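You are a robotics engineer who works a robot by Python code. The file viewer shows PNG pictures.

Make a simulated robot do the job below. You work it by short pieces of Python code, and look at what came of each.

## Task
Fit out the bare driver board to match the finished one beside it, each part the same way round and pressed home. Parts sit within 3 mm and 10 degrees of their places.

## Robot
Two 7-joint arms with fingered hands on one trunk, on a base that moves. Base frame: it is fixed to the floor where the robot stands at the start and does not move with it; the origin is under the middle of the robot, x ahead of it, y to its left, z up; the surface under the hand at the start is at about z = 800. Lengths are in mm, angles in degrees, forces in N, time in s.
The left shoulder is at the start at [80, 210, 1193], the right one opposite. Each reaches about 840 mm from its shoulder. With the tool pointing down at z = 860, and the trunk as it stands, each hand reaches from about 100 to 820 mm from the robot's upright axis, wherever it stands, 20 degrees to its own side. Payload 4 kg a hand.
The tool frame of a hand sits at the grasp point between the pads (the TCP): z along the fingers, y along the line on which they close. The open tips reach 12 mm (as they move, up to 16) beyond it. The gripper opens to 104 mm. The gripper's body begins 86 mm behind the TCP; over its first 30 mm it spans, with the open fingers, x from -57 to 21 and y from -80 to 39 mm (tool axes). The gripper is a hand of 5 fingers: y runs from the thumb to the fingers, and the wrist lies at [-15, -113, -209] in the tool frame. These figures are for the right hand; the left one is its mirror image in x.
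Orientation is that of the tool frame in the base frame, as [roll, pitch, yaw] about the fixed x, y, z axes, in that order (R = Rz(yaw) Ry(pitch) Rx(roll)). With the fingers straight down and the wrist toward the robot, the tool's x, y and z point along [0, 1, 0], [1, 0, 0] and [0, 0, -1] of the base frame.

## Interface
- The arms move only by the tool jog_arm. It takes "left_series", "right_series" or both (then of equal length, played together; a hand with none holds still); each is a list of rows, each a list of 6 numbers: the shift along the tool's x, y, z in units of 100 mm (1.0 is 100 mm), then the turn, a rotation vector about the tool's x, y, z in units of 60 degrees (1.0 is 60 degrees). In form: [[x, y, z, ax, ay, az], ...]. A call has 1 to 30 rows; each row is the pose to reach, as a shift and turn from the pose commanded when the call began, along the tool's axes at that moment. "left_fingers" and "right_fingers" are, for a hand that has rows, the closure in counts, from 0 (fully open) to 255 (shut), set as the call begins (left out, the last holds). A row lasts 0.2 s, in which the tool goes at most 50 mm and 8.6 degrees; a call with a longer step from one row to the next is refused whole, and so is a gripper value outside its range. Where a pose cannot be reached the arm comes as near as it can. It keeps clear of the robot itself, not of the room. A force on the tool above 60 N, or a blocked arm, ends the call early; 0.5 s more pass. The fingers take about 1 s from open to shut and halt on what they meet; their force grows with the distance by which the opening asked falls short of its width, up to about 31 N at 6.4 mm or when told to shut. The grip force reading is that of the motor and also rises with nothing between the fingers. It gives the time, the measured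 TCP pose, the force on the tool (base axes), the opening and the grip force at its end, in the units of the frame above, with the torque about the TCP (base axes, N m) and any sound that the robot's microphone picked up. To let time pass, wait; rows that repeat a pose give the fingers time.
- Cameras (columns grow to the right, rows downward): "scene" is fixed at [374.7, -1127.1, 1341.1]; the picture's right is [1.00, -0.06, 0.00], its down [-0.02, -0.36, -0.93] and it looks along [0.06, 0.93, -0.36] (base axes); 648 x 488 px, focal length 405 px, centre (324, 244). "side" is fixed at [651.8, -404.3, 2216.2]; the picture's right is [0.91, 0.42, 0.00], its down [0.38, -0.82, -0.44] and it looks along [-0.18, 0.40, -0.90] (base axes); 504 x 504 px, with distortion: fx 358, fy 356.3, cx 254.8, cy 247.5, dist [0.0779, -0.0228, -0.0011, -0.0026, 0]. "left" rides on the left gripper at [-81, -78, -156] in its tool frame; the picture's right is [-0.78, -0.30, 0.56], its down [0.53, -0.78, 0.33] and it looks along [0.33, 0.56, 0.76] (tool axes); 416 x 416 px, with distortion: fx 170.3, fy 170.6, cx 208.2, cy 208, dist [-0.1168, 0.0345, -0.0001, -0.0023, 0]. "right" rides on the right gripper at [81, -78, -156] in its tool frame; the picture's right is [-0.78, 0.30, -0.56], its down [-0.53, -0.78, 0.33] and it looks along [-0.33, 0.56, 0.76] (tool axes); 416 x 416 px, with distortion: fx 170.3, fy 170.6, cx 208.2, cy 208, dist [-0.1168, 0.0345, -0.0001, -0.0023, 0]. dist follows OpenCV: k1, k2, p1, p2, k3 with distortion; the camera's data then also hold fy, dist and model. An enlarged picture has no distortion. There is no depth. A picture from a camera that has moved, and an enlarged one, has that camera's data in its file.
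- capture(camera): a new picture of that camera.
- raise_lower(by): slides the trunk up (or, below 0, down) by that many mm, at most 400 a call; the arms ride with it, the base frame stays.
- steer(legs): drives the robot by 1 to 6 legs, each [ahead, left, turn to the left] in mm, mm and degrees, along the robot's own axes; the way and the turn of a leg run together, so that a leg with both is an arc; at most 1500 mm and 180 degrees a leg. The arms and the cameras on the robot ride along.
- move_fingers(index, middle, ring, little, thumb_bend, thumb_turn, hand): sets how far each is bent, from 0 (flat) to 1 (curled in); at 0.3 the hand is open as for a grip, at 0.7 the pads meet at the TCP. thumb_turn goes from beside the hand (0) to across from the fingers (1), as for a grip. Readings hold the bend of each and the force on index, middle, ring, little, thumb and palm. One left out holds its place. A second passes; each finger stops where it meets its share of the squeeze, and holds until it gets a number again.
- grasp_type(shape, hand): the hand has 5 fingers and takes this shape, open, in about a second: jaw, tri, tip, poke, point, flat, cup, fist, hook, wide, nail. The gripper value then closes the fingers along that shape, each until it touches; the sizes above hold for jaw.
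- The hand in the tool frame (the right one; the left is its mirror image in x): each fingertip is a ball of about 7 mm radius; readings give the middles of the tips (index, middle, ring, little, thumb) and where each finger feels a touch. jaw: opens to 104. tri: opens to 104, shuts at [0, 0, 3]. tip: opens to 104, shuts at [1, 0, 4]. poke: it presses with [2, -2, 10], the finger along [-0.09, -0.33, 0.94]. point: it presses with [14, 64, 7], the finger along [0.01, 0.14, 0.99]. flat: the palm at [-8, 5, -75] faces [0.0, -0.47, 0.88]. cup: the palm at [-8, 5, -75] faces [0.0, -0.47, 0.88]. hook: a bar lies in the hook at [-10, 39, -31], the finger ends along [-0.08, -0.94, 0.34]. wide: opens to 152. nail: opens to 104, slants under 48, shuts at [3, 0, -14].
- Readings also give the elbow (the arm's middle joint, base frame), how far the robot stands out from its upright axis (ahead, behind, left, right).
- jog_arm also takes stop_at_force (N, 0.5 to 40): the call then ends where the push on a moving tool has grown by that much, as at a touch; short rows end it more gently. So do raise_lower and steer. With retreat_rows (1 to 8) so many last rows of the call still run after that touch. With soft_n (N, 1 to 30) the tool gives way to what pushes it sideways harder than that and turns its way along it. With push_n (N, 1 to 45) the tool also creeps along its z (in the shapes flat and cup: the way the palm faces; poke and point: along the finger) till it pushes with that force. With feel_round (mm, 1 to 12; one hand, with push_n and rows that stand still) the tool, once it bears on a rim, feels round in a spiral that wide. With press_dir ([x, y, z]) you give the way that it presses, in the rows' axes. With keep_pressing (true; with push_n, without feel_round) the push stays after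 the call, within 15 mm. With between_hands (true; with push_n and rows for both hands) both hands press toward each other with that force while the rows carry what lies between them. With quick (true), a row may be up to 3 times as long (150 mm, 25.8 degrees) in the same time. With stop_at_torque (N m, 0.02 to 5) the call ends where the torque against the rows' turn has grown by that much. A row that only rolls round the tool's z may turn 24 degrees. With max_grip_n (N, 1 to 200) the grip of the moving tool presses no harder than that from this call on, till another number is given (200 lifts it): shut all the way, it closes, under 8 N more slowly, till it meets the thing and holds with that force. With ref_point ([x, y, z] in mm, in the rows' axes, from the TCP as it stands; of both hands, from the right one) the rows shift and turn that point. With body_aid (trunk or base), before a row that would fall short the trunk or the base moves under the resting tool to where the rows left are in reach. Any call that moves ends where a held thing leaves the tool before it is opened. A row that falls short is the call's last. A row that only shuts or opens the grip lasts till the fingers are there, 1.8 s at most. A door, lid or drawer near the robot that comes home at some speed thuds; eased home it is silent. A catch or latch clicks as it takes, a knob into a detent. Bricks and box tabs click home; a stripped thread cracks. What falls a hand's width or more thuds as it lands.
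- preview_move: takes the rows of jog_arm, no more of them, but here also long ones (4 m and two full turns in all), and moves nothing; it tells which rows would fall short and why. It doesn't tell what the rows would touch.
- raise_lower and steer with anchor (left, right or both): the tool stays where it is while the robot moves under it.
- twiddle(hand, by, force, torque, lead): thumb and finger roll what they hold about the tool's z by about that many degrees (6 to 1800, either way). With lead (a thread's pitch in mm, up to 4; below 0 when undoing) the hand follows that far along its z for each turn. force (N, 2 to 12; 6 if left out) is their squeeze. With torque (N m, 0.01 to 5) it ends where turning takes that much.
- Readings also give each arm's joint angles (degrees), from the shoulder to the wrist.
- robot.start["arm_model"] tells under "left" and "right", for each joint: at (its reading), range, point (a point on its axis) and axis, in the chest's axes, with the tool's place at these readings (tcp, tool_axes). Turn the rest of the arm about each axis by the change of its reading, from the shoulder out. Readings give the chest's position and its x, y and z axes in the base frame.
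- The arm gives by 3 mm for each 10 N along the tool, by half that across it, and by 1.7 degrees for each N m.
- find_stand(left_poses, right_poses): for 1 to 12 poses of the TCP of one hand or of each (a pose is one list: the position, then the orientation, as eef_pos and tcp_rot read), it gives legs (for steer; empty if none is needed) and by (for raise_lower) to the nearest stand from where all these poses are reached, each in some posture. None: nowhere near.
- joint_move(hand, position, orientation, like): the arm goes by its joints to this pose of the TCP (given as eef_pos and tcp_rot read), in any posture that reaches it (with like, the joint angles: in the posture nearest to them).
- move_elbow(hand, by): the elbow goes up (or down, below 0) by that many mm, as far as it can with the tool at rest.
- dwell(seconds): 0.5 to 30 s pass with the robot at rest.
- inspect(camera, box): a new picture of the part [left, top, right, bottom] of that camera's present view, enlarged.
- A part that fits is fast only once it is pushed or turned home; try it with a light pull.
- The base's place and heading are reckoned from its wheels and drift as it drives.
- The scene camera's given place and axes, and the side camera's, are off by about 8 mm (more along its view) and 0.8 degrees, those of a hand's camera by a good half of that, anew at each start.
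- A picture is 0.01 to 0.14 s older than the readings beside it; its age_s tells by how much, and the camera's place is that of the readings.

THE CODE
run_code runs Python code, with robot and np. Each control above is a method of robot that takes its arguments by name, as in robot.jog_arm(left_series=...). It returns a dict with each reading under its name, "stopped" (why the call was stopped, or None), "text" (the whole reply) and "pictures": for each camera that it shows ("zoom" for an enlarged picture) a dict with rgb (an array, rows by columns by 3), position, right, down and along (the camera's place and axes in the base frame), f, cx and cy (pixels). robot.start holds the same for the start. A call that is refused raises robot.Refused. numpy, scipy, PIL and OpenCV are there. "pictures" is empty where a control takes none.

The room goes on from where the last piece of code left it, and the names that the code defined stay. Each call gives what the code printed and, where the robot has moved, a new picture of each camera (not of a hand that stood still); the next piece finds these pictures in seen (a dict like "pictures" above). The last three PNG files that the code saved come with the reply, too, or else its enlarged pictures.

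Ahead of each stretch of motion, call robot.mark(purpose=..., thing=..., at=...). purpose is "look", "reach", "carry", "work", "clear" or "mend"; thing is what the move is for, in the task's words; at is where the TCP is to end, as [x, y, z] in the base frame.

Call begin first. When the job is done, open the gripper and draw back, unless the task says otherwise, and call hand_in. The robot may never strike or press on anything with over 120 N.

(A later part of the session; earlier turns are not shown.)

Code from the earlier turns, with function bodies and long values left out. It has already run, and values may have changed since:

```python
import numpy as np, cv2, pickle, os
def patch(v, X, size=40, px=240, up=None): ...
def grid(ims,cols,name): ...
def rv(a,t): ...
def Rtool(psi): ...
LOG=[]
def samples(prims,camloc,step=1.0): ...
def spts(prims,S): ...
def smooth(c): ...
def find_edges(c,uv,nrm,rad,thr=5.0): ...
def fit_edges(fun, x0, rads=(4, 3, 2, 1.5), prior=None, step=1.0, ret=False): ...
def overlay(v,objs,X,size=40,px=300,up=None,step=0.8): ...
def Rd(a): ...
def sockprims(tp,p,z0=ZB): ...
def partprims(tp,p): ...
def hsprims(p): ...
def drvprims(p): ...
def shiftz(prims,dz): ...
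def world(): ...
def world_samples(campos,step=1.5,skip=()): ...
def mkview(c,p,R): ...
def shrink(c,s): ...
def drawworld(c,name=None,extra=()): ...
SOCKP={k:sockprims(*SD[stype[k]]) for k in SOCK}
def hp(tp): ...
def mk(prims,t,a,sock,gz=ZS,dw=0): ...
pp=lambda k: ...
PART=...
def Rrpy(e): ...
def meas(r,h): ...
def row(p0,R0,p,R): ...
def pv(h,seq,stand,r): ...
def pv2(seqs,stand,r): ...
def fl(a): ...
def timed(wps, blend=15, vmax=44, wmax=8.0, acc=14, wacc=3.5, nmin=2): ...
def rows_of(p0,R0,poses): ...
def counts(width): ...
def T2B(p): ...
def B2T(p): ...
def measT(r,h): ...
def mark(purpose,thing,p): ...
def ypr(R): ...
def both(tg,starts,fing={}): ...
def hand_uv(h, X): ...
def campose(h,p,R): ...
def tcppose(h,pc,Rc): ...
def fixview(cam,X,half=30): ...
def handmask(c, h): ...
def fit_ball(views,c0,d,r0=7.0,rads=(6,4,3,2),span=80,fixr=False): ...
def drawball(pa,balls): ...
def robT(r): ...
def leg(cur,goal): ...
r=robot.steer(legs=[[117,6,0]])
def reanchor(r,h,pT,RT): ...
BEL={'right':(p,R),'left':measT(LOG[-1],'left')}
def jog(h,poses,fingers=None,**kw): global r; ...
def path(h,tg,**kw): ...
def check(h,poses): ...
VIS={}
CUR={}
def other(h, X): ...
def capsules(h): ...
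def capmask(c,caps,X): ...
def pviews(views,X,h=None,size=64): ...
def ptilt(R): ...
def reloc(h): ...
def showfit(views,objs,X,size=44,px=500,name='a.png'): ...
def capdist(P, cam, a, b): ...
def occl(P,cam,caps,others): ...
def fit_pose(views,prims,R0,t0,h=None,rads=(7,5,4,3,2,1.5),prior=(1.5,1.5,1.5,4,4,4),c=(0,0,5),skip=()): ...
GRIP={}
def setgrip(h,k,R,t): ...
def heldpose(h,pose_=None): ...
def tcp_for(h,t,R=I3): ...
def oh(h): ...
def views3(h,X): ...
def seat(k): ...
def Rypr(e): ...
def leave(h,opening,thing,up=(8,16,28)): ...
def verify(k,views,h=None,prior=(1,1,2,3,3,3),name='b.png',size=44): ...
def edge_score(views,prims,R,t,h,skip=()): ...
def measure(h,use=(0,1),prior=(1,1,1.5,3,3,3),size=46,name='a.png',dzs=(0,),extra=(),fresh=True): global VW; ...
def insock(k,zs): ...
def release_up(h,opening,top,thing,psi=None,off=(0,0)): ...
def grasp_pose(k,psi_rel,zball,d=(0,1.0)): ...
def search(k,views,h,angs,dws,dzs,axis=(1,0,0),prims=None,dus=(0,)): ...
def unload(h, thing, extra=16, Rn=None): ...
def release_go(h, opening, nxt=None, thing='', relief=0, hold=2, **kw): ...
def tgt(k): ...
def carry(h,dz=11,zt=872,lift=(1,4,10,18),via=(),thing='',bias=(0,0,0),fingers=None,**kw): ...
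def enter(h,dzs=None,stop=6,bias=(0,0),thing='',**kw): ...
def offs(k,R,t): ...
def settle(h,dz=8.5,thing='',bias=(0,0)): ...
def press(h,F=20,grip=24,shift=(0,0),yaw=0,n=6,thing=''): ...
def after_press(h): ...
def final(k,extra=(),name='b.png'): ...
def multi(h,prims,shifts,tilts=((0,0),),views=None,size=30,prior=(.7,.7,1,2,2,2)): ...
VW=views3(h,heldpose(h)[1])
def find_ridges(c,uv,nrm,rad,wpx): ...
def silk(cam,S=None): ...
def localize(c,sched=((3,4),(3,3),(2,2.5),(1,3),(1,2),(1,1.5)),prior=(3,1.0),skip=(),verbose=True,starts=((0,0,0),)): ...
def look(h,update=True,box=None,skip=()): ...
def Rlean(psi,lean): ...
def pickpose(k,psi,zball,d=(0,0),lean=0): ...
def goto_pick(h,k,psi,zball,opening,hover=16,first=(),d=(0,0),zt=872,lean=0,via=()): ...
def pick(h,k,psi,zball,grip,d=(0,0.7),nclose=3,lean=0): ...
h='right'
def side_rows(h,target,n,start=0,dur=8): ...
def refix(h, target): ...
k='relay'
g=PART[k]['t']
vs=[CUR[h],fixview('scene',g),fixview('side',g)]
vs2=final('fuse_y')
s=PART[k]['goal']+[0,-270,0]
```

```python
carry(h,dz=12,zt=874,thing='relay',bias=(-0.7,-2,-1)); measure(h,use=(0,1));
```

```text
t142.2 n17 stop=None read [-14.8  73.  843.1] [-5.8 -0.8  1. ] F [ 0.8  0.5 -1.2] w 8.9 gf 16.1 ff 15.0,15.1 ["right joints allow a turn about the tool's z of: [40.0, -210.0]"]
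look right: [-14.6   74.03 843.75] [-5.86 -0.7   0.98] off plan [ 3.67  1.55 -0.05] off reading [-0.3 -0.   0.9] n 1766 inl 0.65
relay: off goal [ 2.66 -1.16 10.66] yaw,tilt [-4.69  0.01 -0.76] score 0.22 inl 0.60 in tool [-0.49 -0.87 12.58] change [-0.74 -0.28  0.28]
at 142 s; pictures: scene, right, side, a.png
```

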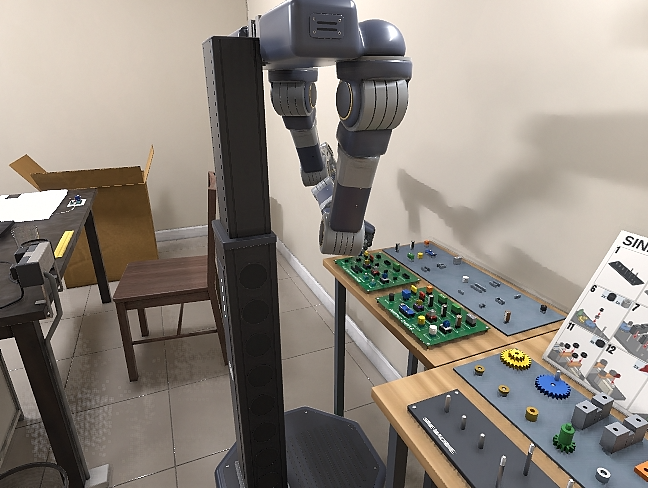

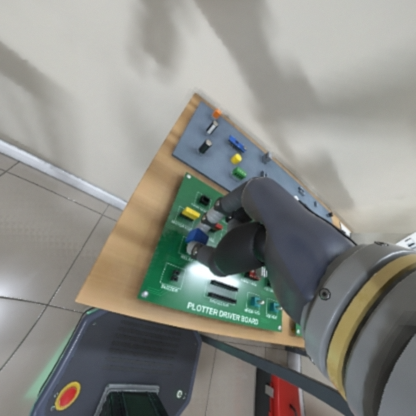

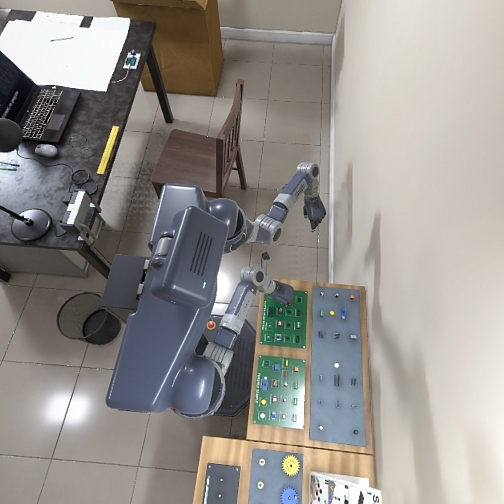

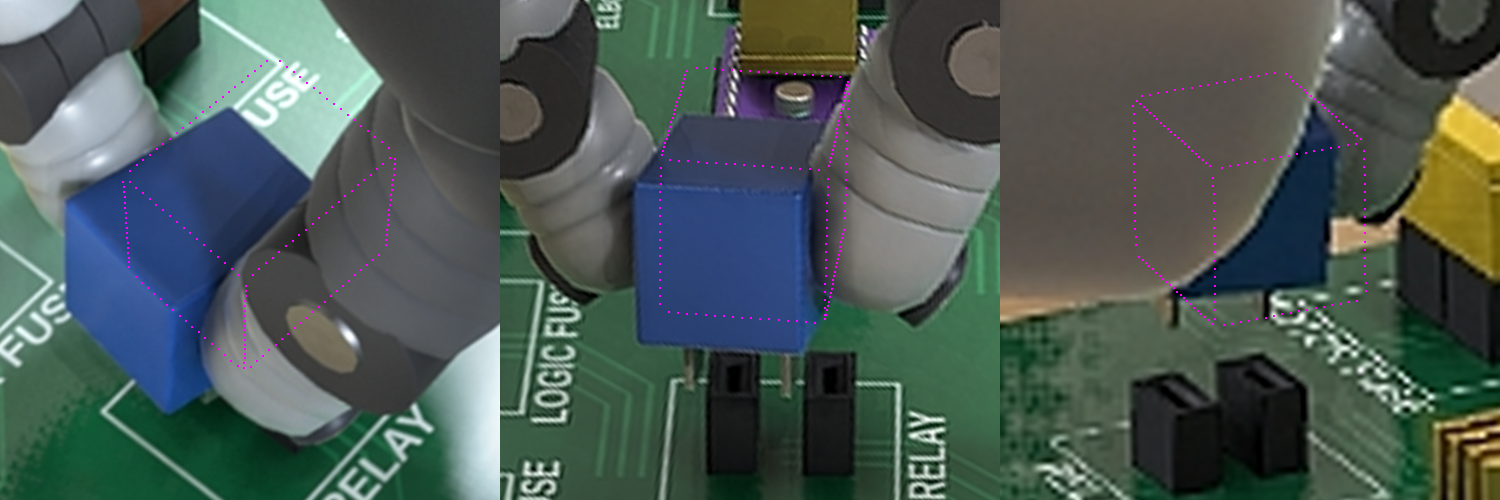

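```python
print(LOG[-1]['right_fingertips'],LOG[-1]['right_touch'],LOG[-1]['right_bend']); print(LOG[-2]['right_fingertips'],LOG[-2]['right_touch'])
prims=PART[k]['prims']; R0,t0=heldpose(h); pv_=pviews(VW[:2],t0+[0,3,4],None,70); res=[]
for du in (0,2):
  for dw in (3,5,7):
    for ya in (-4,4,12):
      for tl in (-10,0,10):
        Ra=Rd(ya)@rv([1,0,0],np.radians(tl)); ta=t0+[du,dw,7]-Ra@[0,0,7]
        R,t,inl,sd=fit_pose(pv_,prims,Ra,ta,h,rads=(7,5,3,2),prior=(2,2,2,5,5,5)); res.append((edge_score(pv_,prims,R,t,h),R,t))
res.sort(key=lambda a:-a[0])
for s,R,t in res[:5]: print(round(s,2),(t-PART[k]['goal']).round(2),ptilt(R).round(1))
s,R,t=res[0]; showfit(VW,[(prims,R,t)],t+[0,0,3],46,500); p,Rt=VIS[h]; print('in tool',Rt.T@(t-p))
```

```text
[[7.5, 11.2, 4.5], [-8.0, -1.8, -57.9], [-25.2, -5.3, -66.0], [-36.9, -5.9, -70.5], [7.4, -12.6, 3.5]] [[7.5, 6.7, 3.5], None, None, None, [7.4, -7.7, 2.8]] [0.66, 1.0, 1.0, 1.0, 0.66, 0.98]
[[1.7, 11.2, 3.5], [-8.6, -3.4, -49.3], [-25.0, -6.6, -57.5], [-36.4, -7.5, -64.7], [0.7, -13.2, 2.6]] [[1.7, 7.5, 4.4], None, None, None, [0.5, -8.3, 2.5]]
0.65 [ 3.61  6.73 10.23] [-9.5  7.7  0.6]
0.65 [ 3.62  6.73 10.22] [-9.4  7.9  0.7]
0.63 [ 3.58  6.71 10.31] [-9.6  7.2  0.6]
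0.58 [ 3.54  6.77 10.62] [-9.6  6.1 -0.5]
0.45 [5.7  5.8  9.89] [ 4.   7.5 -2.6]
in tool [ 7.45433266 -0.73134315 13.14376314]
at 142 s; pictures: a.png
```

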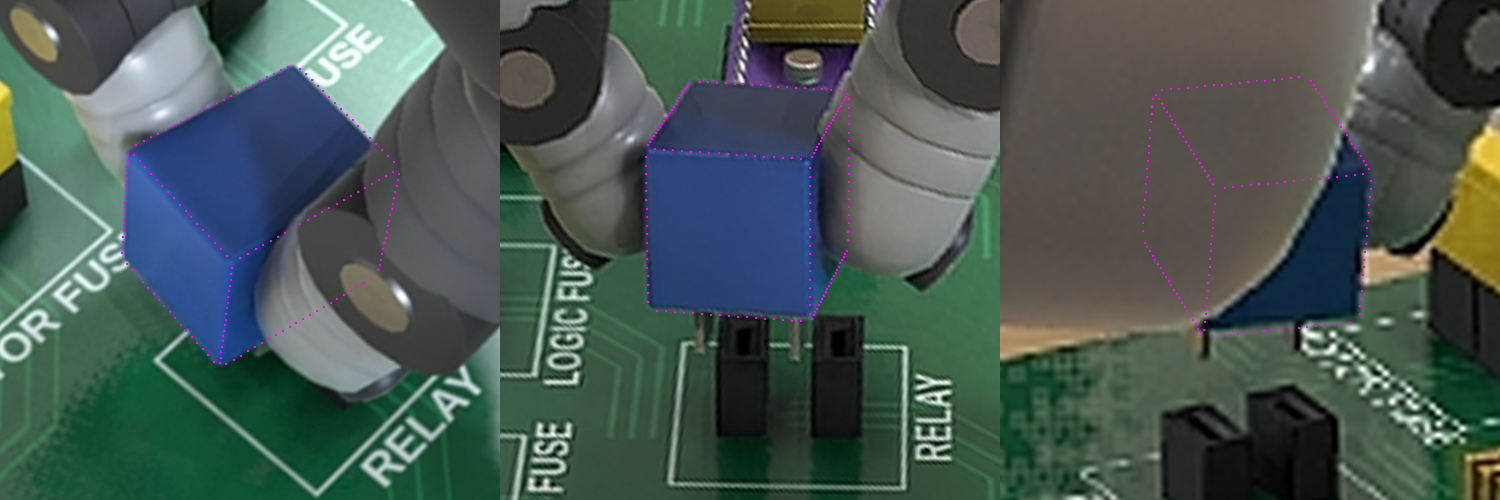

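```python
print(SOCKP['relay'],SOCKP['buzzer'],SOCKP['c_fe'],SOCKP['k_w'])
_caps0=capsules
def capsules(h):
    p,R=VIS[h]; tips=np.array(LOG[-1][h+'_fingertips'],float); sx=1 if h=='right' else -1
    gap=tips[0][1]-tips[4][1]; mid=np.clip((tips[0][1]+tips[4][1])/2+0.5,-3,3); xi=tips[0][0]-sx*0.8; xt=tips[4][0]
    ti=np.array([xi,mid+gap/2,4.0]); tt=np.array([xt,mid-gap/2,2.7]); a=np.radians(np.interp(gap,[15,40,70],[36,27,12]))
    di=ti+17*np.array([-xi/90,np.sin(a),-np.cos(a)]); dt=tt+22*np.array([-xt/90,-np.sin(a-.05),-np.cos(a-.05)])
    C=[(ti,di,7.6),(di-[4,0,0],di+[4,0,0],8.5),(di,di+[2*sx,8,-22],8.5),(tt,dt,8.4),(dt-[5,0,0],dt+[5,0,0],10),(dt,np.array([xt*.4,-36,-55]),11),(np.array([3*sx,-35,-70]),np.array([0,-45,-100]),22)]
    return [(p+R@a,p+R@b,r) for a,b,r in C]
setgrip(h,k,R,t); measure(h,use=(0,1),fresh=False)
Rg_,g=tgt(k); p0,R0=BEL[h]
ps=timed([BEL[h],tcp_for(h,g+[0,0,9.2],Rg_)],acc=6,nmin=3); print(len(ps),ps[-1][0],ypr(ps[-1][1])); check(h,ps)
mark('carry','relay',ps[-1][0]); jog(h,ps); look(h); print(r['right_fingertips'][0],r['right_fingertips'][4]); measure(h,use=(0,1));
```

```text
[('box', -4.5, 0, 811.96, 820.46, 4.75, 8.75), ('box', 4.5, 0, 811.96, 820.46, 4.75, 8.75)] [('box', -3.43, 0, 811.96, 820.46, 4.9, 5.2), ('box', 3.43, 0, 811.96, 820.46, 4.9, 5.2)] [('box', -3.43, 0, 811.96, 820.46, 4.9, 5.2), ('box', 3.43, 0, 811.96, 820.46, 4.9, 5.2)] [('box', 0, 0, 811.96, 820.1600000000001, 11.8, 11.8), ('cyl', 0, 0, 820.1600000000001, 827.96, 5.9)]
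relay: off goal [ 3.57  6.75 10.2 ] yaw,tilt [-9.72  8.11  0.79] score 0.69 inl 0.73 in tool [ 7.47 -0.78 13.17] change [ 0.02 -0.05  0.03]
7 [-17.357898    69.22546321 843.70701901] [ 4.21959451 -2.2929645  -7.01171382]
t143.8 n7 stop=None read [-18.2  67.1 844.6] [ 3.7 -2.3 -6.6] F [-0.3  0.2  0. ] w 8.6 gf 16.3 ff 15.6,15.6 ["right joints allow a turn about the tool's z of: [50.0, -180.0]"]
look right: [-17.13  68.7  844.41] [ 3.77 -2.24 -6.74] off plan [ 0.23 -0.52  0.7 ] off reading [0.6 0.6 0. ] n 2291 inl 0.66
[3.7, 11.6, 4.8] [2.2, -12.8, 3.9]
relay: off goal [ 0.08  0.05 10.01] yaw,tilt [1.02 4.2  1.93] score 0.36 inl 0.66 in tool [ 7.97 -0.91 13.03] change [ 0.5  -0.13 -0.14]
at 144 s; pictures: scene, right, side, a.png
```

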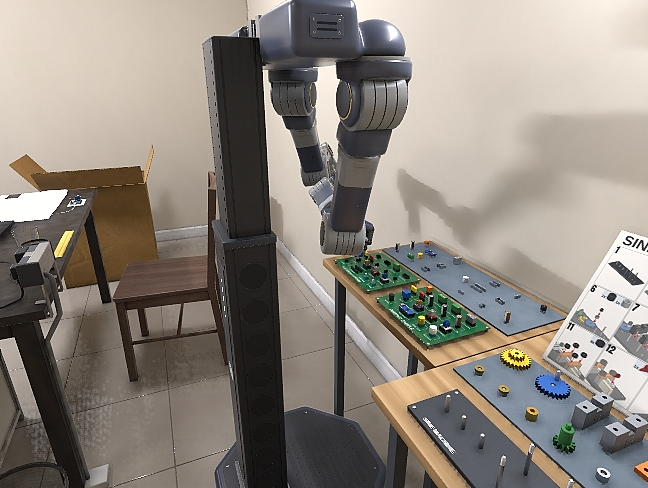

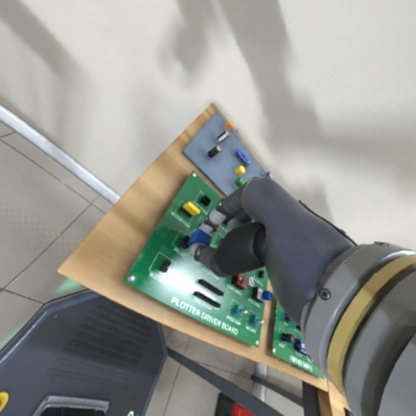

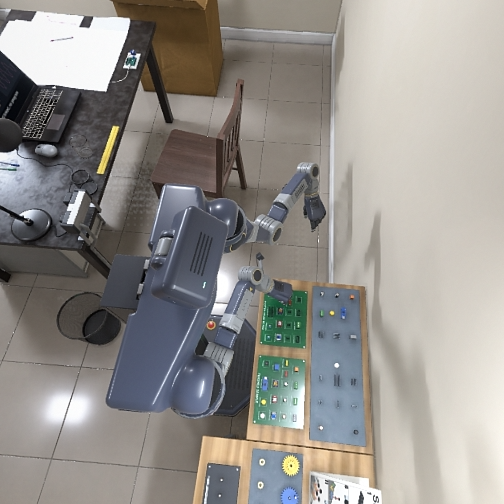

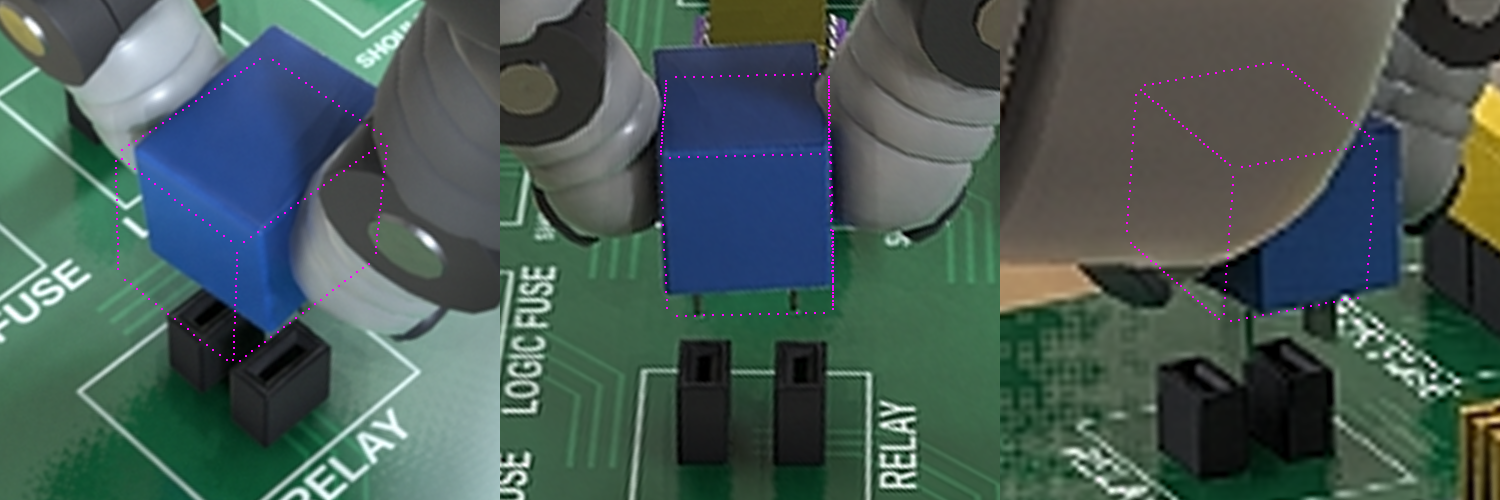

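```python
c=robot.capture(camera='right'); print(c.keys()); print(c['text'])
def wide(h,use=(0,1),dxs=(-4,0,4),yaws=(-8,0,8),tilts=(-10,0,10),size=46):
    k=GRIP[h][0]; prims=PART[k].get('full',PART[k]['prims']); R0,t0=heldpose(h); p,Rt=VIS[h]; pv_=pviews([VW[i] for i in use],t0+[0,0,4],None,70); res=[]
    for dx in dxs:
      for ya in yaws:
        for tl in tilts:
          Ra=rv(Rt[:,2],np.radians(ya))@rv(Rt[:,1],np.radians(tl))@R0; ta=t0+R0@[0,0,7]+Rt[:,0]*dx-Ra@[0,0,7]
          R,t,inl,sd=fit_pose(pv_,prims,Ra,ta,h,rads=(7,5,3,2),prior=(2,2,2,5,5,5)); res.append((edge_score(pv_,prims,R,t,h),R,t))
    res.sort(key=lambda a:-a[0])
    for s,R,t in res[:3]: print(round(s,2),(t-PART[k]['goal']).round(2),ptilt(R).round(1))
    s,R,t=res[0]; showfit(VW,[(prims,R,t)],t+[0,0,3],size,500); setgrip(h,k,R,t); print('in tool',GRIP[h][2].round(2)); return R,t
look(h); VW=views3(h,heldpose(h)[1]); wide(h,dxs=(-7,-4,-1));
```

```text
dict_keys(['stopped', 'text', 'taken', 'pictures'])
taken
look right: [-17.13  68.7  844.4 ] [ 3.77 -2.24 -6.74] off plan [ 0. -0. -0.] off reading [0.6 0.6 0. ] n 2293 inl 0.66
0.61 [ 0.98 -4.65 10.54] [ 4.6 -3.3  1. ]
0.61 [ 1.   -4.68 10.58] [ 4.7 -3.5  0.9]
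0.61 [ 1.   -4.68 10.58] [ 4.7 -3.5  0.9]
in tool [ 3.2  -0.3  13.08]
at 144 s; pictures: a.png
```

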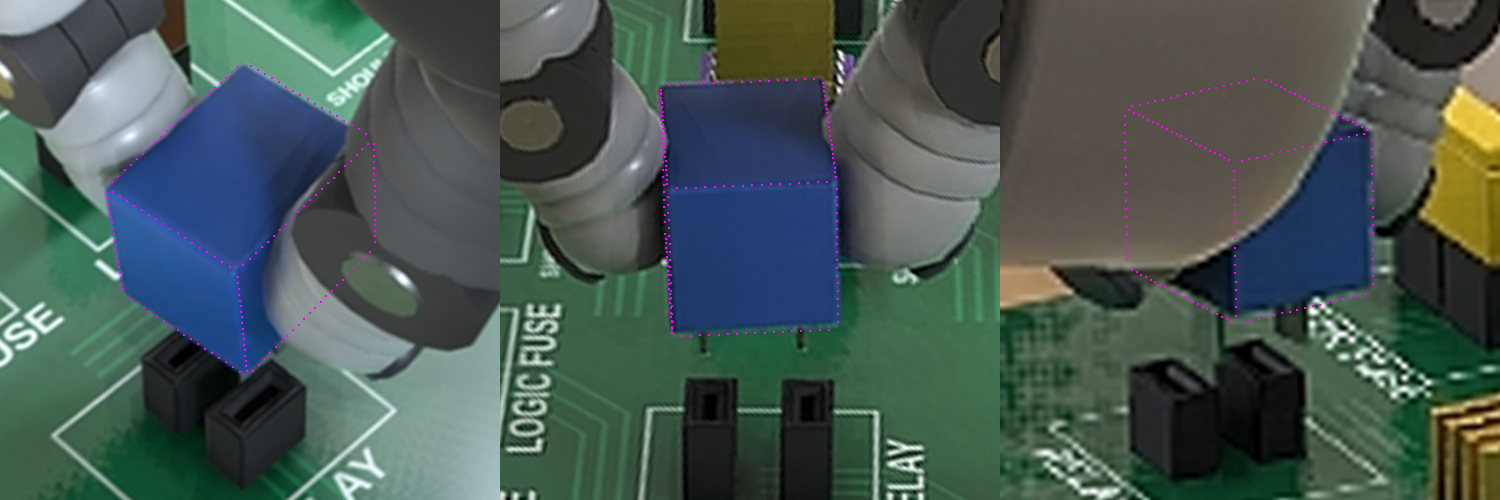

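```python
for i,q in enumerate(LOG):
    if 'right_fingertips' in q and q['right_gripper_force']>3: print(i,q['time'],q['right_gripper_width'],q['right_gripper_force'],q['right_fingertips'][0],q['right_fingertips'][4],q['right_fingertips'][1],q['right_bend'],q['right_finger forces'])
```

```text
8 16.8 5.7 15.8 [1.1, 8.5, 4.2] [-0.5, -11.5, 2.6] [-9.8, -2.7, -59.4] [0.67, 1.0, 1.0, 1.0, 0.66, 1.0] [15.2, 0.0, 0.0, 0.0, 15.3, 0.0]
9 19.3 5.7 15.5 [1.1, 8.5, 4.2] [-0.5, -11.5, 2.6] [-8.6, -2.1, -59.1] [0.67, 1.0, 1.0, 1.0, 0.66, 1.0] [15.1, 0.0, 0.0, 0.0, 15.1, 0.1]
10 21.3 5.6 15.5 [1.3, 8.4, 3.5] [-0.5, -11.5, 2.6] [-8.6, -2.1, -59.1] [0.68, 1.0, 1.0, 1.0, 0.66, 1.0] [15.0, 0.1, 0.0, 0.1, 16.4, 0.0]
11 22.4 5.8 16.3 [1.3, 8.4, 3.5] [0.2, -13.4, 3.0] [-8.6, -2.1, -59.1] [0.68, 1.0, 1.0, 1.0, 0.66, 1.0] [15.3, 0.0, 0.0, 0.0, 20.1, 0.0]
12 23.8 6.4 24.4 [1.1, 7.1, 3.1] [-0.4, -13.3, 2.2] [-8.6, -2.1, -59.1] [0.7, 1.0, 1.0, 1.0, 0.65, 1.0] [25.0, 0.0, 0.0, 0.0, 30.3, 0.0]
15 28.8 13.6 13.2 [0.6, 11.3, 3.9] [0.8, -16.8, 3.3] [-9.2, -3.8, -47.9] [0.66, 0.93, 0.95, 0.96, 0.63, 1.0] [1.3, 0.0, 0.0, 0.0, 1.4, 0.0]
16 31.9 13.2 14.5 [0.4, 10.3, 4.1] [-0.2, -15.4, 2.0] [-8.2, -2.2, -58.9] [0.67, 1.0, 1.0, 1.0, 0.63, 1.0] [12.2, 0.0, 0.0, 0.0, 12.3, 0.0]
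17 33.4 13.2 13.7 [0.4, 10.3, 4.1] [-0.2, -15.4, 2.0] [-8.2, -2.2, -58.9] [0.68, 1.0, 1.0, 1.0, 0.63, 1.0] [12.0, 0.0, 0.1, 0.1, 13.5, 0.0]
20 38.2 8.6 13.3 [1.5, 6.3, 2.3] [0.2, -7.5, 0.9] [-9.4, -3.6, -52.0] [0.71, 0.96, 0.98, 0.99, 0.67, 1.0] [16.8, 0.0, 0.0, 0.0, 7.8, 0.1]
21 40.4 7.2 13.9 [2.2, 6.8, 2.8] [0.2, -7.5, 0.9] [-7.7, -1.9, -58.8] [0.7, 1.0, 1.0, 1.0, 0.67, 1.0] [10.4, 0.0, 0.0, 0.1, 9.8, 0.1]
22 41.3 7.2 14.1 [2.2, 6.8, 2.8] [0.7, -8.0, 1.2] [-7.7, -1.9, -58.8] [0.71, 1.0, 1.0, 1.0, 0.67, 1.0] [18.4, 0.1, 0.0, 0.0, 10.1, 0.0]
23 42.8 7.2 13.8 [2.2, 6.8, 2.8] [0.4, -6.6, 1.5] [-7.7, -1.9, -58.8] [0.71, 1.0, 1.0, 1.0, 0.67, 1.0] [10.4, 0.1, 0.1, 0.0, 14.3, 0.1]
24 44.4 7.3 14.1 [2.2, 6.8, 2.8] [0.4, -6.6, 1.5] [-7.7, -1.9, -58.8] [0.71, 1.0, 1.0, 1.0, 0.67, 1.0] [14.8, 0.1, 0.0, 0.0, 33.9, 0.0]
25 45.7 0.0 9.4 [1.0, 5.5, 5.2] [-0.8, -7.3, 2.6] [-7.6, -4.5, -46.9] [0.68, 0.93, 0.95, 0.96, 0.7, 1.0] [0.0, 0.0, 0.0, 0.0, 0.0, 0.0]
28 51.5 8.0 16.4 [1.0, 9.9, 4.0] [0.1, -11.6, 3.4] [-8.8, -4.9, -49.4] [0.68, 0.95, 0.97, 0.98, 0.67, 1.0] [17.3, 0.1, 0.1, 0.0, 16.2, 0.0]
29 55.7 7.0 16.9 [2.3, 10.1, 3.8] [1.3, -11.2, 3.8] [-7.9, -3.2, -58.3] [0.67, 1.0, 1.0, 1.0, 0.68, 1.0] [15.4, 0.0, 0.0, 0.1, 15.3, 0.0]
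30 57.2 7.0 16.0 [2.3, 10.1, 3.8] [1.3, -11.2, 3.8] [-7.9, -3.2, -58.3] [0.67, 1.0, 1.0, 1.0, 0.68, 1.0] [15.1, 0.0, 0.0, 0.0, 16.1, 0.1]
31 58.6 7.5 24.1 [1.6, 9.4, 2.9] [0.0, -10.2, 3.5] [-7.9, -3.2, -58.3] [0.69, 1.0, 1.0, 1.0, 0.67, 1.0] [23.8, 0.0, 0.0, 0.0, 27.3, 0.0]
32 59.5 6.4 24.5 [0.4, 10.1, 4.3] [0.0, -10.2, 3.5] [-7.9, -3.2, -58.3] [0.68, 1.0, 1.0, 1.0, 0.68, 1.0] [21.6, 0.0, 0.0, 0.0, 21.8, 0.1]
35 67.5 4.0 16.5 [2.3, 7.8, 4.0] [-1.8, -12.8, 3.3] [-9.0, -4.3, -49.9] [0.68, 0.95, 0.97, 0.98, 0.66, 1.0] [15.7, 0.1, 0.1, 0.1, 15.3, 0.0]
36 71.4 2.7 16.3 [1.9, 9.2, 5.1] [0.0, -13.2, 3.2] [-9.6, -2.1, -58.5] [0.67, 1.0, 1.0, 1.0, 0.66, 1.0] [17.4, 0.0, 0.0, 0.0, 17.3, 0.0]
37 73.1 2.2 15.9 [1.9, 9.2, 5.1] [0.0, -13.2, 3.2] [-9.6, -2.1, -58.5] [0.67, 1.0, 1.0, 1.0, 0.66, 1.0] [17.1, 0.0, 0.0, 0.0, 17.8, 0.1]
38 76.7 2.2 15.6 [1.9, 9.2, 5.1] [0.0, -13.2, 3.2] [-9.6, -2.1, -58.5] [0.67, 1.0, 1.0, 1.0, 0.66, 1.0] [16.9, 0.0, 0.1, 0.1, 16.9, 0.1]
39 77.6 2.2 15.9 [1.9, 9.2, 5.1] [0.0, -13.2, 3.2] [-9.6, -2.1, -58.5] [0.67, 1.0, 1.0, 1.0, 0.66, 1.0] [16.9, 0.0, 0.0, 0.0, 16.9, 0.0]
40 78.6 2.6 16.2 [1.9, 9.2, 5.1] [0.8, -12.9, 3.4] [-9.6, -2.1, -58.5] [0.67, 1.0, 1.0, 1.0, 0.66, 1.0] [17.2, 0.1, 0.0, 0.1, 17.3, 0.0]
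41 80.4 2.3 23.8 [1.3, 6.3, 5.8] [-0.7, -12.4, 3.6] [-9.6, -2.1, -58.5] [0.68, 1.0, 1.0, 1.0, 0.66, 1.0] [26.5, 0.0, 0.0, 0.0, 27.8, 0.1]
44 86.1 6.6 15.9 [2.0, 8.1, 3.7] [0.4, -11.0, 2.0] [-9.8, -3.0, -50.1] [0.69, 0.95, 0.97, 0.98, 0.67, 1.0] [14.9, 0.1, 0.0, 0.1, 14.9, 0.0]
45 89.7 5.9 16.5 [2.0, 8.1, 3.7] [1.9, -11.1, 3.2] [-7.5, -2.4, -58.9] [0.69, 1.0, 1.0, 1.0, 0.67, 1.0] [14.7, 0.0, 0.1, 0.1, 14.6, 0.0]
46 90.5 5.9 15.6 [2.0, 8.1, 3.7] [1.9, -11.1, 3.2] [-7.5, -2.4, -58.9] [0.69, 1.0, 1.0, 1.0, 0.67, 1.0] [14.6, 0.0, 0.1, 0.0, 14.6, 0.0]
47 91.7 6.0 15.2 [2.0, 8.1, 3.7] [0.7, -11.3, 2.3] [-7.5, -2.4, -58.9] [0.69, 1.0, 1.0, 1.0, 0.67, 1.0] [15.5, 0.0, 0.1, 0.1, 15.9, 0.0]
48 97.3 6.0 15.7 [2.0, 8.1, 3.7] [0.7, -11.3, 2.3] [-7.5, -2.4, -58.9] [0.69, 1.0, 1.0, 1.0, 0.67, 1.0] [14.6, 0.0, 0.1, 0.0, 14.6, 0.1]
49 98.1 6.0 15.5 [2.0, 8.1, 3.7] [0.7, -11.3, 2.3] [-7.5, -2.4, -58.9] [0.69, 1.0, 1.0, 1.0, 0.67, 1.0] [14.6, 0.0, 0.0, 0.0, 14.6, 0.0]
50 99.3 6.0 15.7 [2.0, 8.1, 3.7] [0.7, -11.3, 2.3] [-7.5, -2.4, -58.9] [0.69, 1.0, 1.0, 1.0, 0.67, 1.0] [15.8, 0.1, 0.0, 0.1, 15.0, 0.0]
51 101.0 5.2 24.0 [0.7, 9.6, 3.7] [-0.2, -9.5, 1.9] [-7.5, -2.4, -58.9] [0.68, 1.0, 1.0, 1.0, 0.67, 1.0] [26.7, 0.1, 0.0, 0.1, 28.7, 0.0]
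54 108.4 0.2 16.0 [2.4, 3.9, 4.4] [0.6, -8.8, 2.7] [-8.2, -4.0, -50.0] [0.7, 0.95, 0.97, 0.98, 0.69, 1.0] [12.1, 0.0, 0.0, 0.0, 13.0, 0.0]
55 111.9 0.2 16.0 [2.6, 5.3, 4.2] [0.7, -7.9, 3.1] [-9.2, -1.4, -57.4] [0.69, 1.0, 1.0, 1.0, 0.7, 1.0] [17.6, 0.0, 0.0, 0.1, 17.6, 0.0]
56 112.7 0.2 15.9 [2.6, 5.3, 4.2] [0.7, -7.9, 3.1] [-9.2, -1.4, -57.4] [0.69, 1.0, 1.0, 1.0, 0.7, 1.0] [17.4, 0.1, 0.0, 0.1, 17.3, 0.1]
57 113.8 0.2 16.0 [1.8, 4.9, 5.1] [0.7, -7.9, 3.1] [-9.2, -1.4, -57.4] [0.68, 1.0, 1.0, 1.0, 0.7, 1.0] [17.1, 0.0, 0.0, 0.1, 17.5, 0.0]
58 115.3 0.2 23.8 [0.9, 4.7, 4.7] [0.6, -6.6, 3.0] [-9.2, -1.4, -57.4] [0.67, 1.0, 1.0, 1.0, 0.71, 1.0] [26.4, 0.0, 0.0, 0.1, 28.0, 0.1]
61 123.1 0.0 16.5 [1.6, 6.3, 4.0] [-0.3, -6.6, 2.8] [-9.3, -5.0, -49.4] [0.69, 0.95, 0.97, 0.98, 0.7, 1.0] [14.7, 0.1, 0.0, 0.0, 14.3, 0.1]
62 127.5 0.0 16.1 [0.9, 6.5, 4.0] [-0.3, -6.6, 2.8] [-9.6, -1.8, -59.3] [0.68, 1.0, 1.0, 1.0, 0.7, 1.0] [16.3, 0.1, 0.0, 0.1, 16.5, 0.1]
63 128.3 0.0 16.1 [0.9, 6.5, 4.0] [-0.3, -6.6, 2.8] [-9.6, -1.8, -59.3] [0.68, 1.0, 1.0, 1.0, 0.7, 1.0] [16.3, 0.0, 0.0, 0.0, 16.5, 0.1]
64 129.6 0.0 16.3 [0.9, 6.5, 4.0] [-0.3, -6.6, 2.8] [-9.6, -1.8, -59.3] [0.68, 1.0, 1.0, 1.0, 0.7, 1.0] [16.6, 0.0, 0.0, 0.1, 16.8, 0.1]
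65 131.3 0.0 23.9 [0.9, 6.5, 4.0] [-2.3, -5.6, 2.5] [-8.6, -2.7, -58.7] [0.69, 1.0, 1.0, 1.0, 0.7, 1.0] [25.8, 0.1, 0.0, 0.1, 28.9, 0.0]
68 138.2 11.3 16.1 [1.7, 11.2, 3.5] [0.7, -13.2, 2.6] [-8.6, -3.4, -49.3] [0.67, 0.95, 0.97, 0.98, 0.65, 1.0] [14.3, 0.0, 0.1, 0.0, 14.2, 0.1]
69 142.2 8.9 16.1 [7.5, 11.2, 4.5] [7.4, -12.6, 3.5] [-8.0, -1.8, -57.9] [0.66, 1.0, 1.0, 1.0, 0.66, 0.98] [15.0, 0.0, 0.0, 0.0, 15.1, 0.0]
70 143.8 8.6 16.3 [3.7, 11.6, 4.8] [2.2, -12.8, 3.9] [-8.0, -1.8, -57.9] [0.66, 1.0, 1.0, 1.0, 0.66, 1.0] [15.6, 0.0, 0.0, 0.0, 15.6, 0.1]
at 144 s; pictures: none, as the robot has not moved
```

```python
Rg_,g=tgt(k)
ps=timed([BEL[h],tcp_for(h,g+[0,0,8.7],Rg_)],acc=5,nmin=3); print(len(ps),ps[-1][0],ypr(ps[-1][1])); check(h,ps)
mark('carry','relay',ps[-1][0]); jog(h,ps); look(h); print(r['right_fingertips'][0],r['right_fingertips'][4]); VW=views3(h,heldpose(h)[1]); wide(h,dxs=(-2,0,2),yaws=(-4,4),tilts=(-4,4));
```

```text
5 [-18.54301095  72.61636108 842.44244665] [-1.07547807 -3.44143777 -3.50093057]
t145.1 n5 stop=None read [-18.5  72.5 843.1] [-1.  -3.5 -3.7] F [-0.7  0.2 -0.6] w 8.6 gf 16.4 ff 15.7,15.6 ["right joints allow a turn about the tool's z of: [50.0, -190.0]"]
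look right: [-18.36  73.46 842.3 ] [-0.92 -3.45 -3.73] off plan [ 0.18  0.85 -0.15] off reading [-0.4 -0.  -0.6] n 1965 inl 0.66
[3.7, 11.6, 4.8] [2.2, -12.8, 3.9]
0.66 [-0.09  0.78  8.58] [ 0.5 -0.3  0.8]
0.65 [-0.09  0.79  8.58] [ 0.5 -0.2  0.9]
0.65 [-0.09  0.79  8.58] [ 0.5 -0.2  0.9]
in tool [ 3.18 -0.56 13.03]
at 145 s; pictures: scene, right, side, a.png
```

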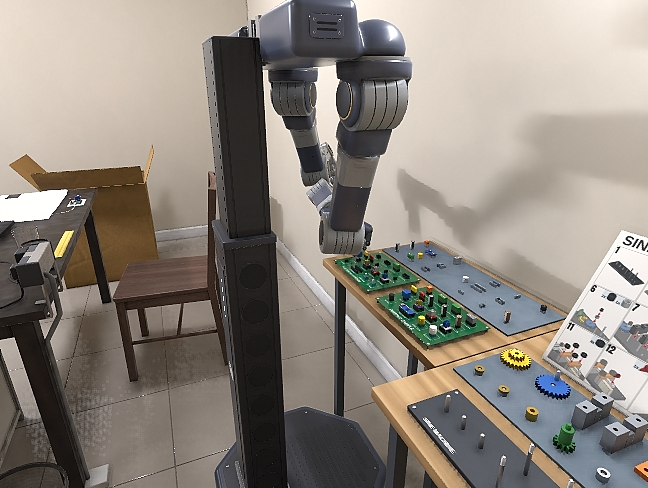

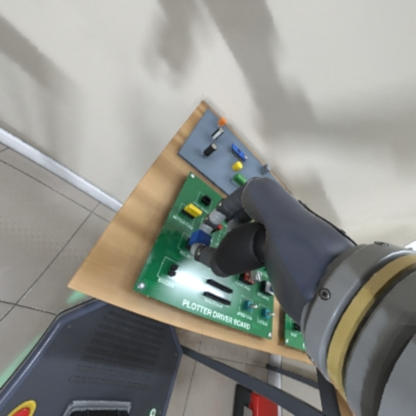

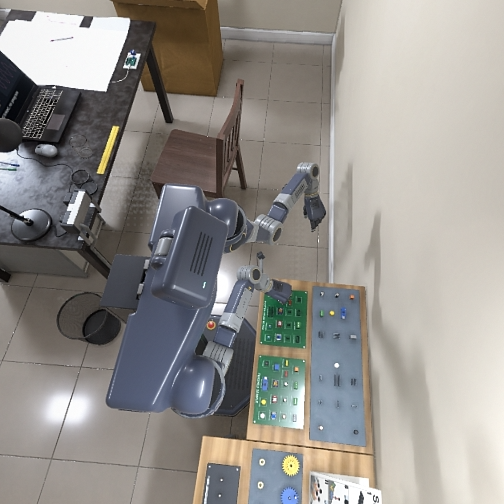

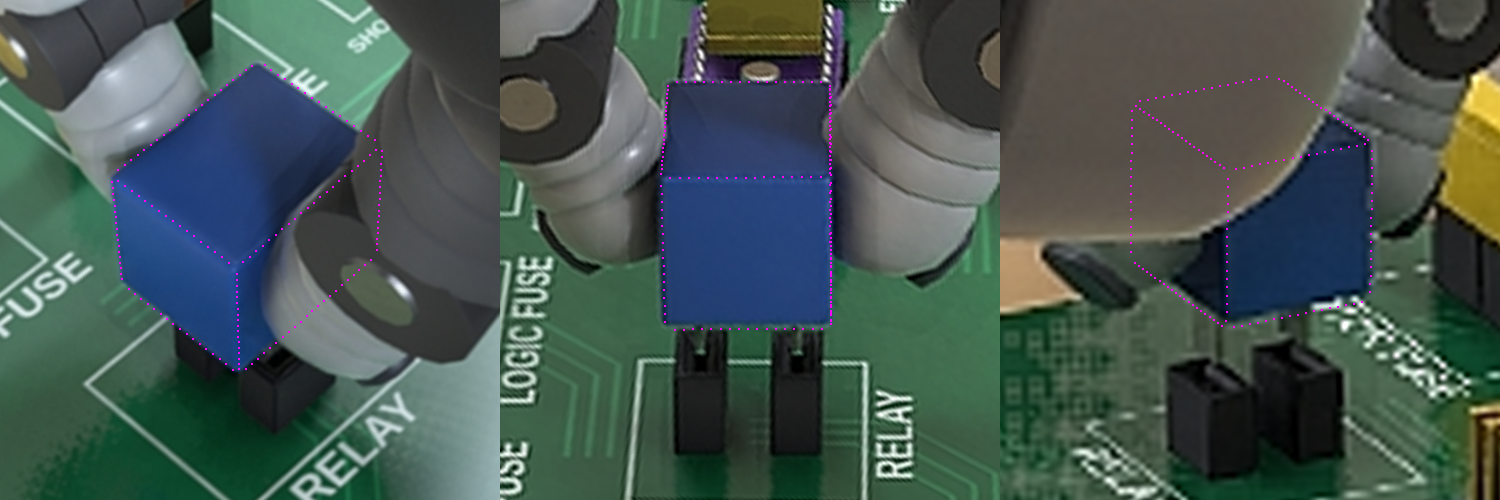

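```python
enter(h,dzs=[7.5,6,4.5,3.5],thing='relay'); print(r['right_fingertips'][0],r['right_fingertips'][4]); measure(h,use=(0,1),extra=insock(k,(4,5,6)));
```

```text
t146.0 n4 stop=None read [-20.   71.8 840.2] [-1.6 -4.3 -3.3] F [ 1.4 -0.5  3.2] w 8.6 gf 16.0 ff 16.8,15.2 ["right joints allow a turn about the tool's z of: [50.0, -200.0]"]
look right: [-19.06  72.53 839.12] [-1.51 -4.2  -3.37] off plan [-0.57 -0.09  1.92] off reading [ 0.4 -0.3 -0.9] n 1886 inl 0.66
[4.7, 12.2, 5.8] [2.1, -13.3, 2.7]
relay: off goal [-0.18 -0.46  5.75] yaw,tilt [ 0.74 -0.73 -1.13] score 0.63 inl 0.59 in tool [ 2.79 -0.12 12.75] change [-0.39  0.44 -0.28]
at 146 s; pictures: scene, right, side, a.png
```

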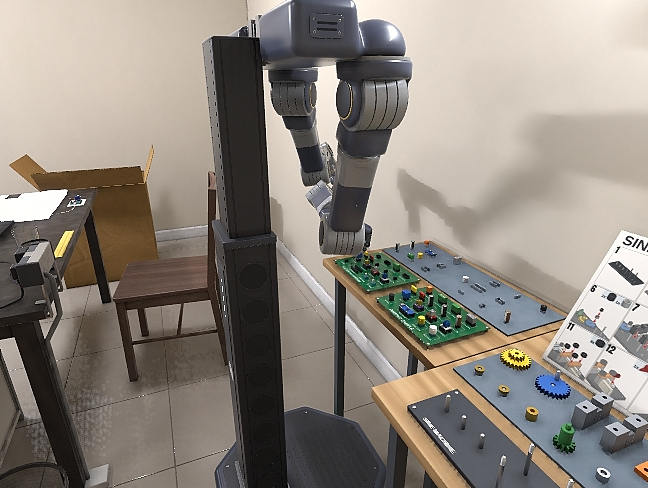

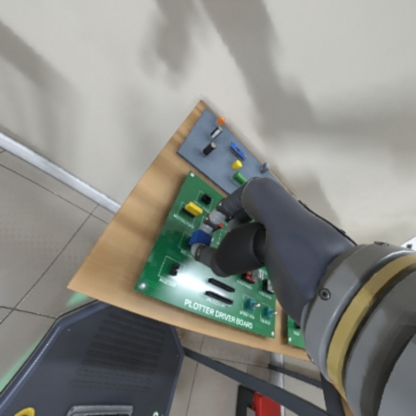

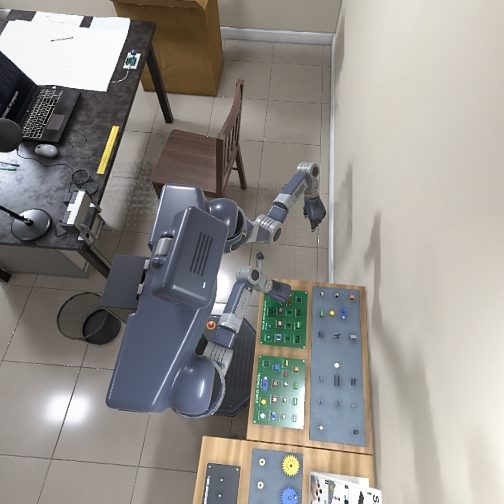

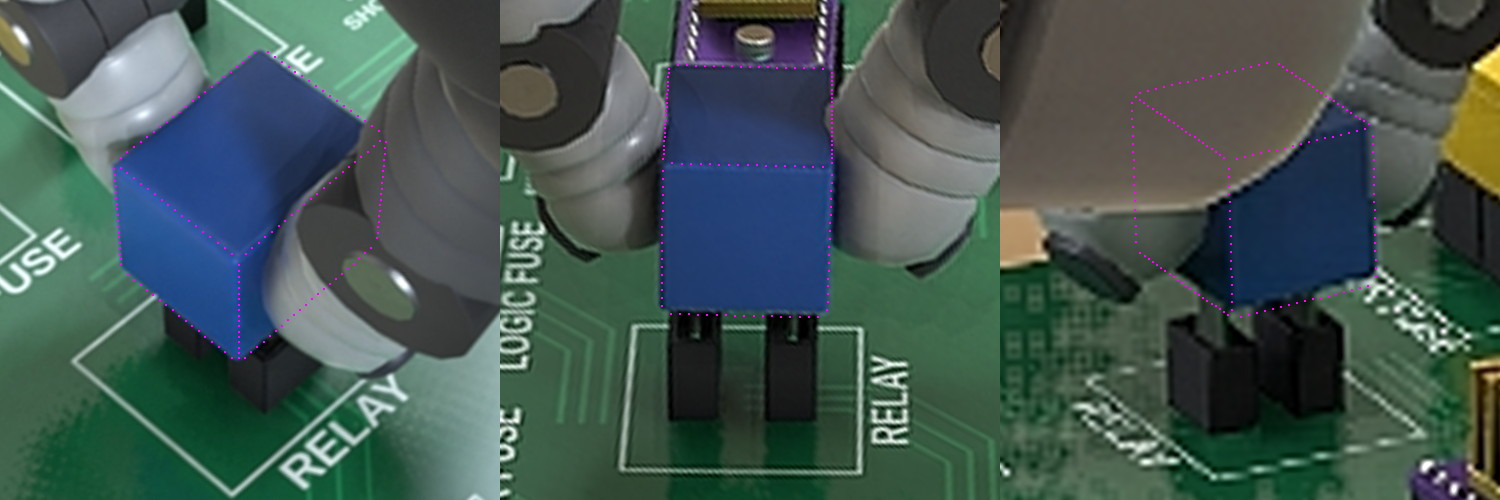

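```python
press(h,20,22,(0,-0.3),0,n=7,thing='relay'); print(r['right_fingertips'][0],r['right_fingertips'][4]); measure(h,use=(0,1),extra=insock(k,(-0.5,1,2,4)));
```

```text
t147.7 n7 stop=None read [-19.5  73.5 832. ] [-1.4 -4.6 -2.9] F [ 0.1 -1.1 16.5] w 10.5 gf 21.9 ff 24.5,23.7 ["right joints allow a turn about the tool's z of: [50.0, -190.0]", 'heard: snap']
look right: [-18.79  74.34 831.28] [-1.36 -4.56 -2.97] off plan [-0.3   2.02 -5.92] off reading [ 0.2 -0.1 -0.5] n 1773 inl 0.65
[1.1, 10.6, 3.9] [2.0, -12.2, 2.9]
relay: off goal [-0.27  0.13  0.09] yaw,tilt [-3.52 -0.34 -1.71] score 0.62 inl 0.65 in tool [ 1.35 -0.35 10.64] change [-1.43 -0.23 -2.11]
at 148 s; pictures: scene, right, side, a.png
```

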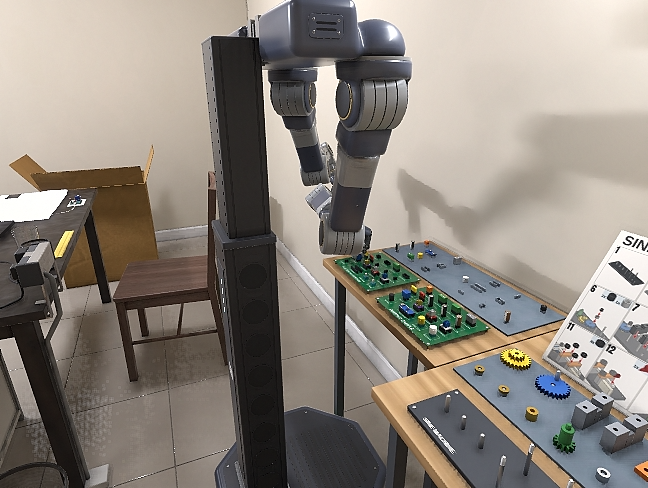

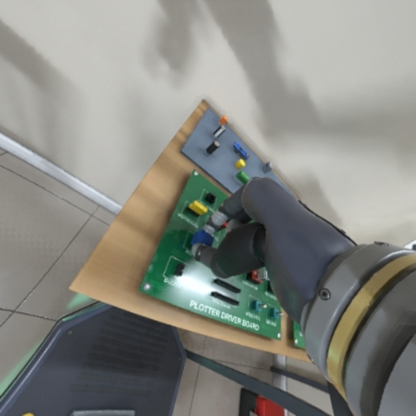

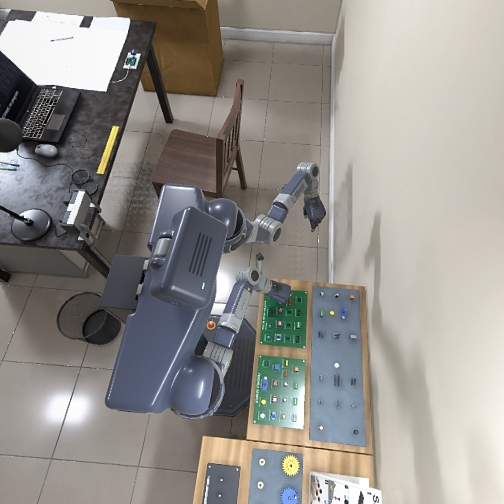

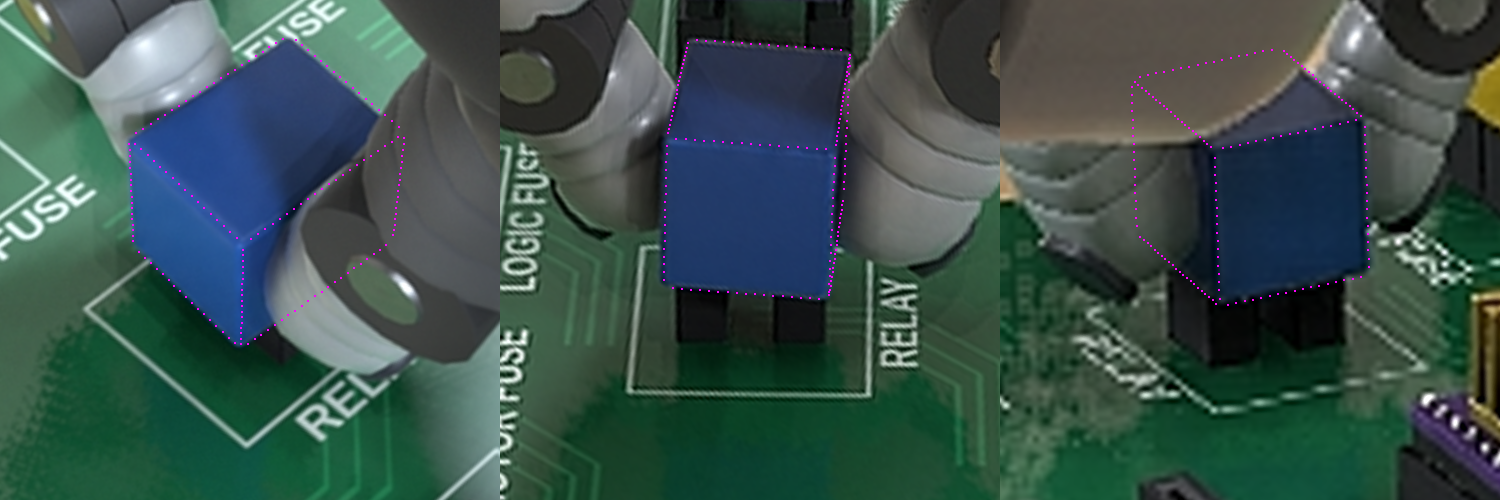

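```python
seat('relay')
B0=BEL[h]
pk=pickpose('buzzer',0,7,(0,1)); print(robot.preview_move(right_series=rows_of(*BEL[h],[(pk[0]+[0,0,30],pk[1]),pk,(pk[0]+[0,0,40],pk[1]),(np.array([-56,85,870.]),Rtool(90)),(np.array([-56,85,825.]),Rtool(90))]))['text'][:600])
release_go(h,27,('buzzer',0,7),'buzzer',relief=after_press(h),hold=3,hover=17)
k='buzzer'; g=PART[k]['t']
vs=[CUR[h],fixview('scene',g),fixview('side',g)]
verify(k,vs[:2],h,name='a.png'); vs2=final('relay')
s=PART[k]['goal']+[0,-270,0]
grid([patch(vs[0],g+[0,0,3],30,400),patch(vs[1],g+[0,0,3],30,400),patch(vs[2],g+[0,0,3],30,400),patch(fixview('side',s),s+[0,0,3],30,400),patch(fixview('scene',s),s+[0,0,3],30,400),patch(vs2[0],s+[0,0,3],30,400)],3,'c.png')
```

```text
every row is in reach
right fingertips at the last pose, as now bent (base frame): [[515.0, 47.0, 806.0], [527.0, 38.0, 868.0], [544.0, 40.0, 876.0], [556.0, 43.0, 881.0], [521.0, 25.0, 808.0]]
t152.5 n22 stop=None read [ 262.9 -377.2  841.3] [-0.  -0.1  0. ] F [-0.2 -0.3  0.4] w 28.7 gf 0.1 ff 0.0,0.1 ["right joints allow a turn about the tool's z of: [130.0, -100.0]"]
look right: [ 261.29 -376.92  841.37] [-0.05 -0.03  0.08] off plan [-3.71 -1.92 -0.33] off reading [-2.2 -0.8  0.3] n 507 inl 0.75
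buzzer: moved [-0.01  0.04 -0.05] yaw,tilt [86.72  0.66  0.15] inl 0.66 sd [0.06 0.05 0.09 0.44 0.51 1.75]
relay: moved [-0.1  -0.09 -0.03] yaw,tilt [-4.78 -0.3  -1.51] inl 0.74 sd [0.03 0.07 0.04 0.27 0.24 0.2 ]
at 153 s; pictures: scene, right, side, a.png, b.png, c.png
```

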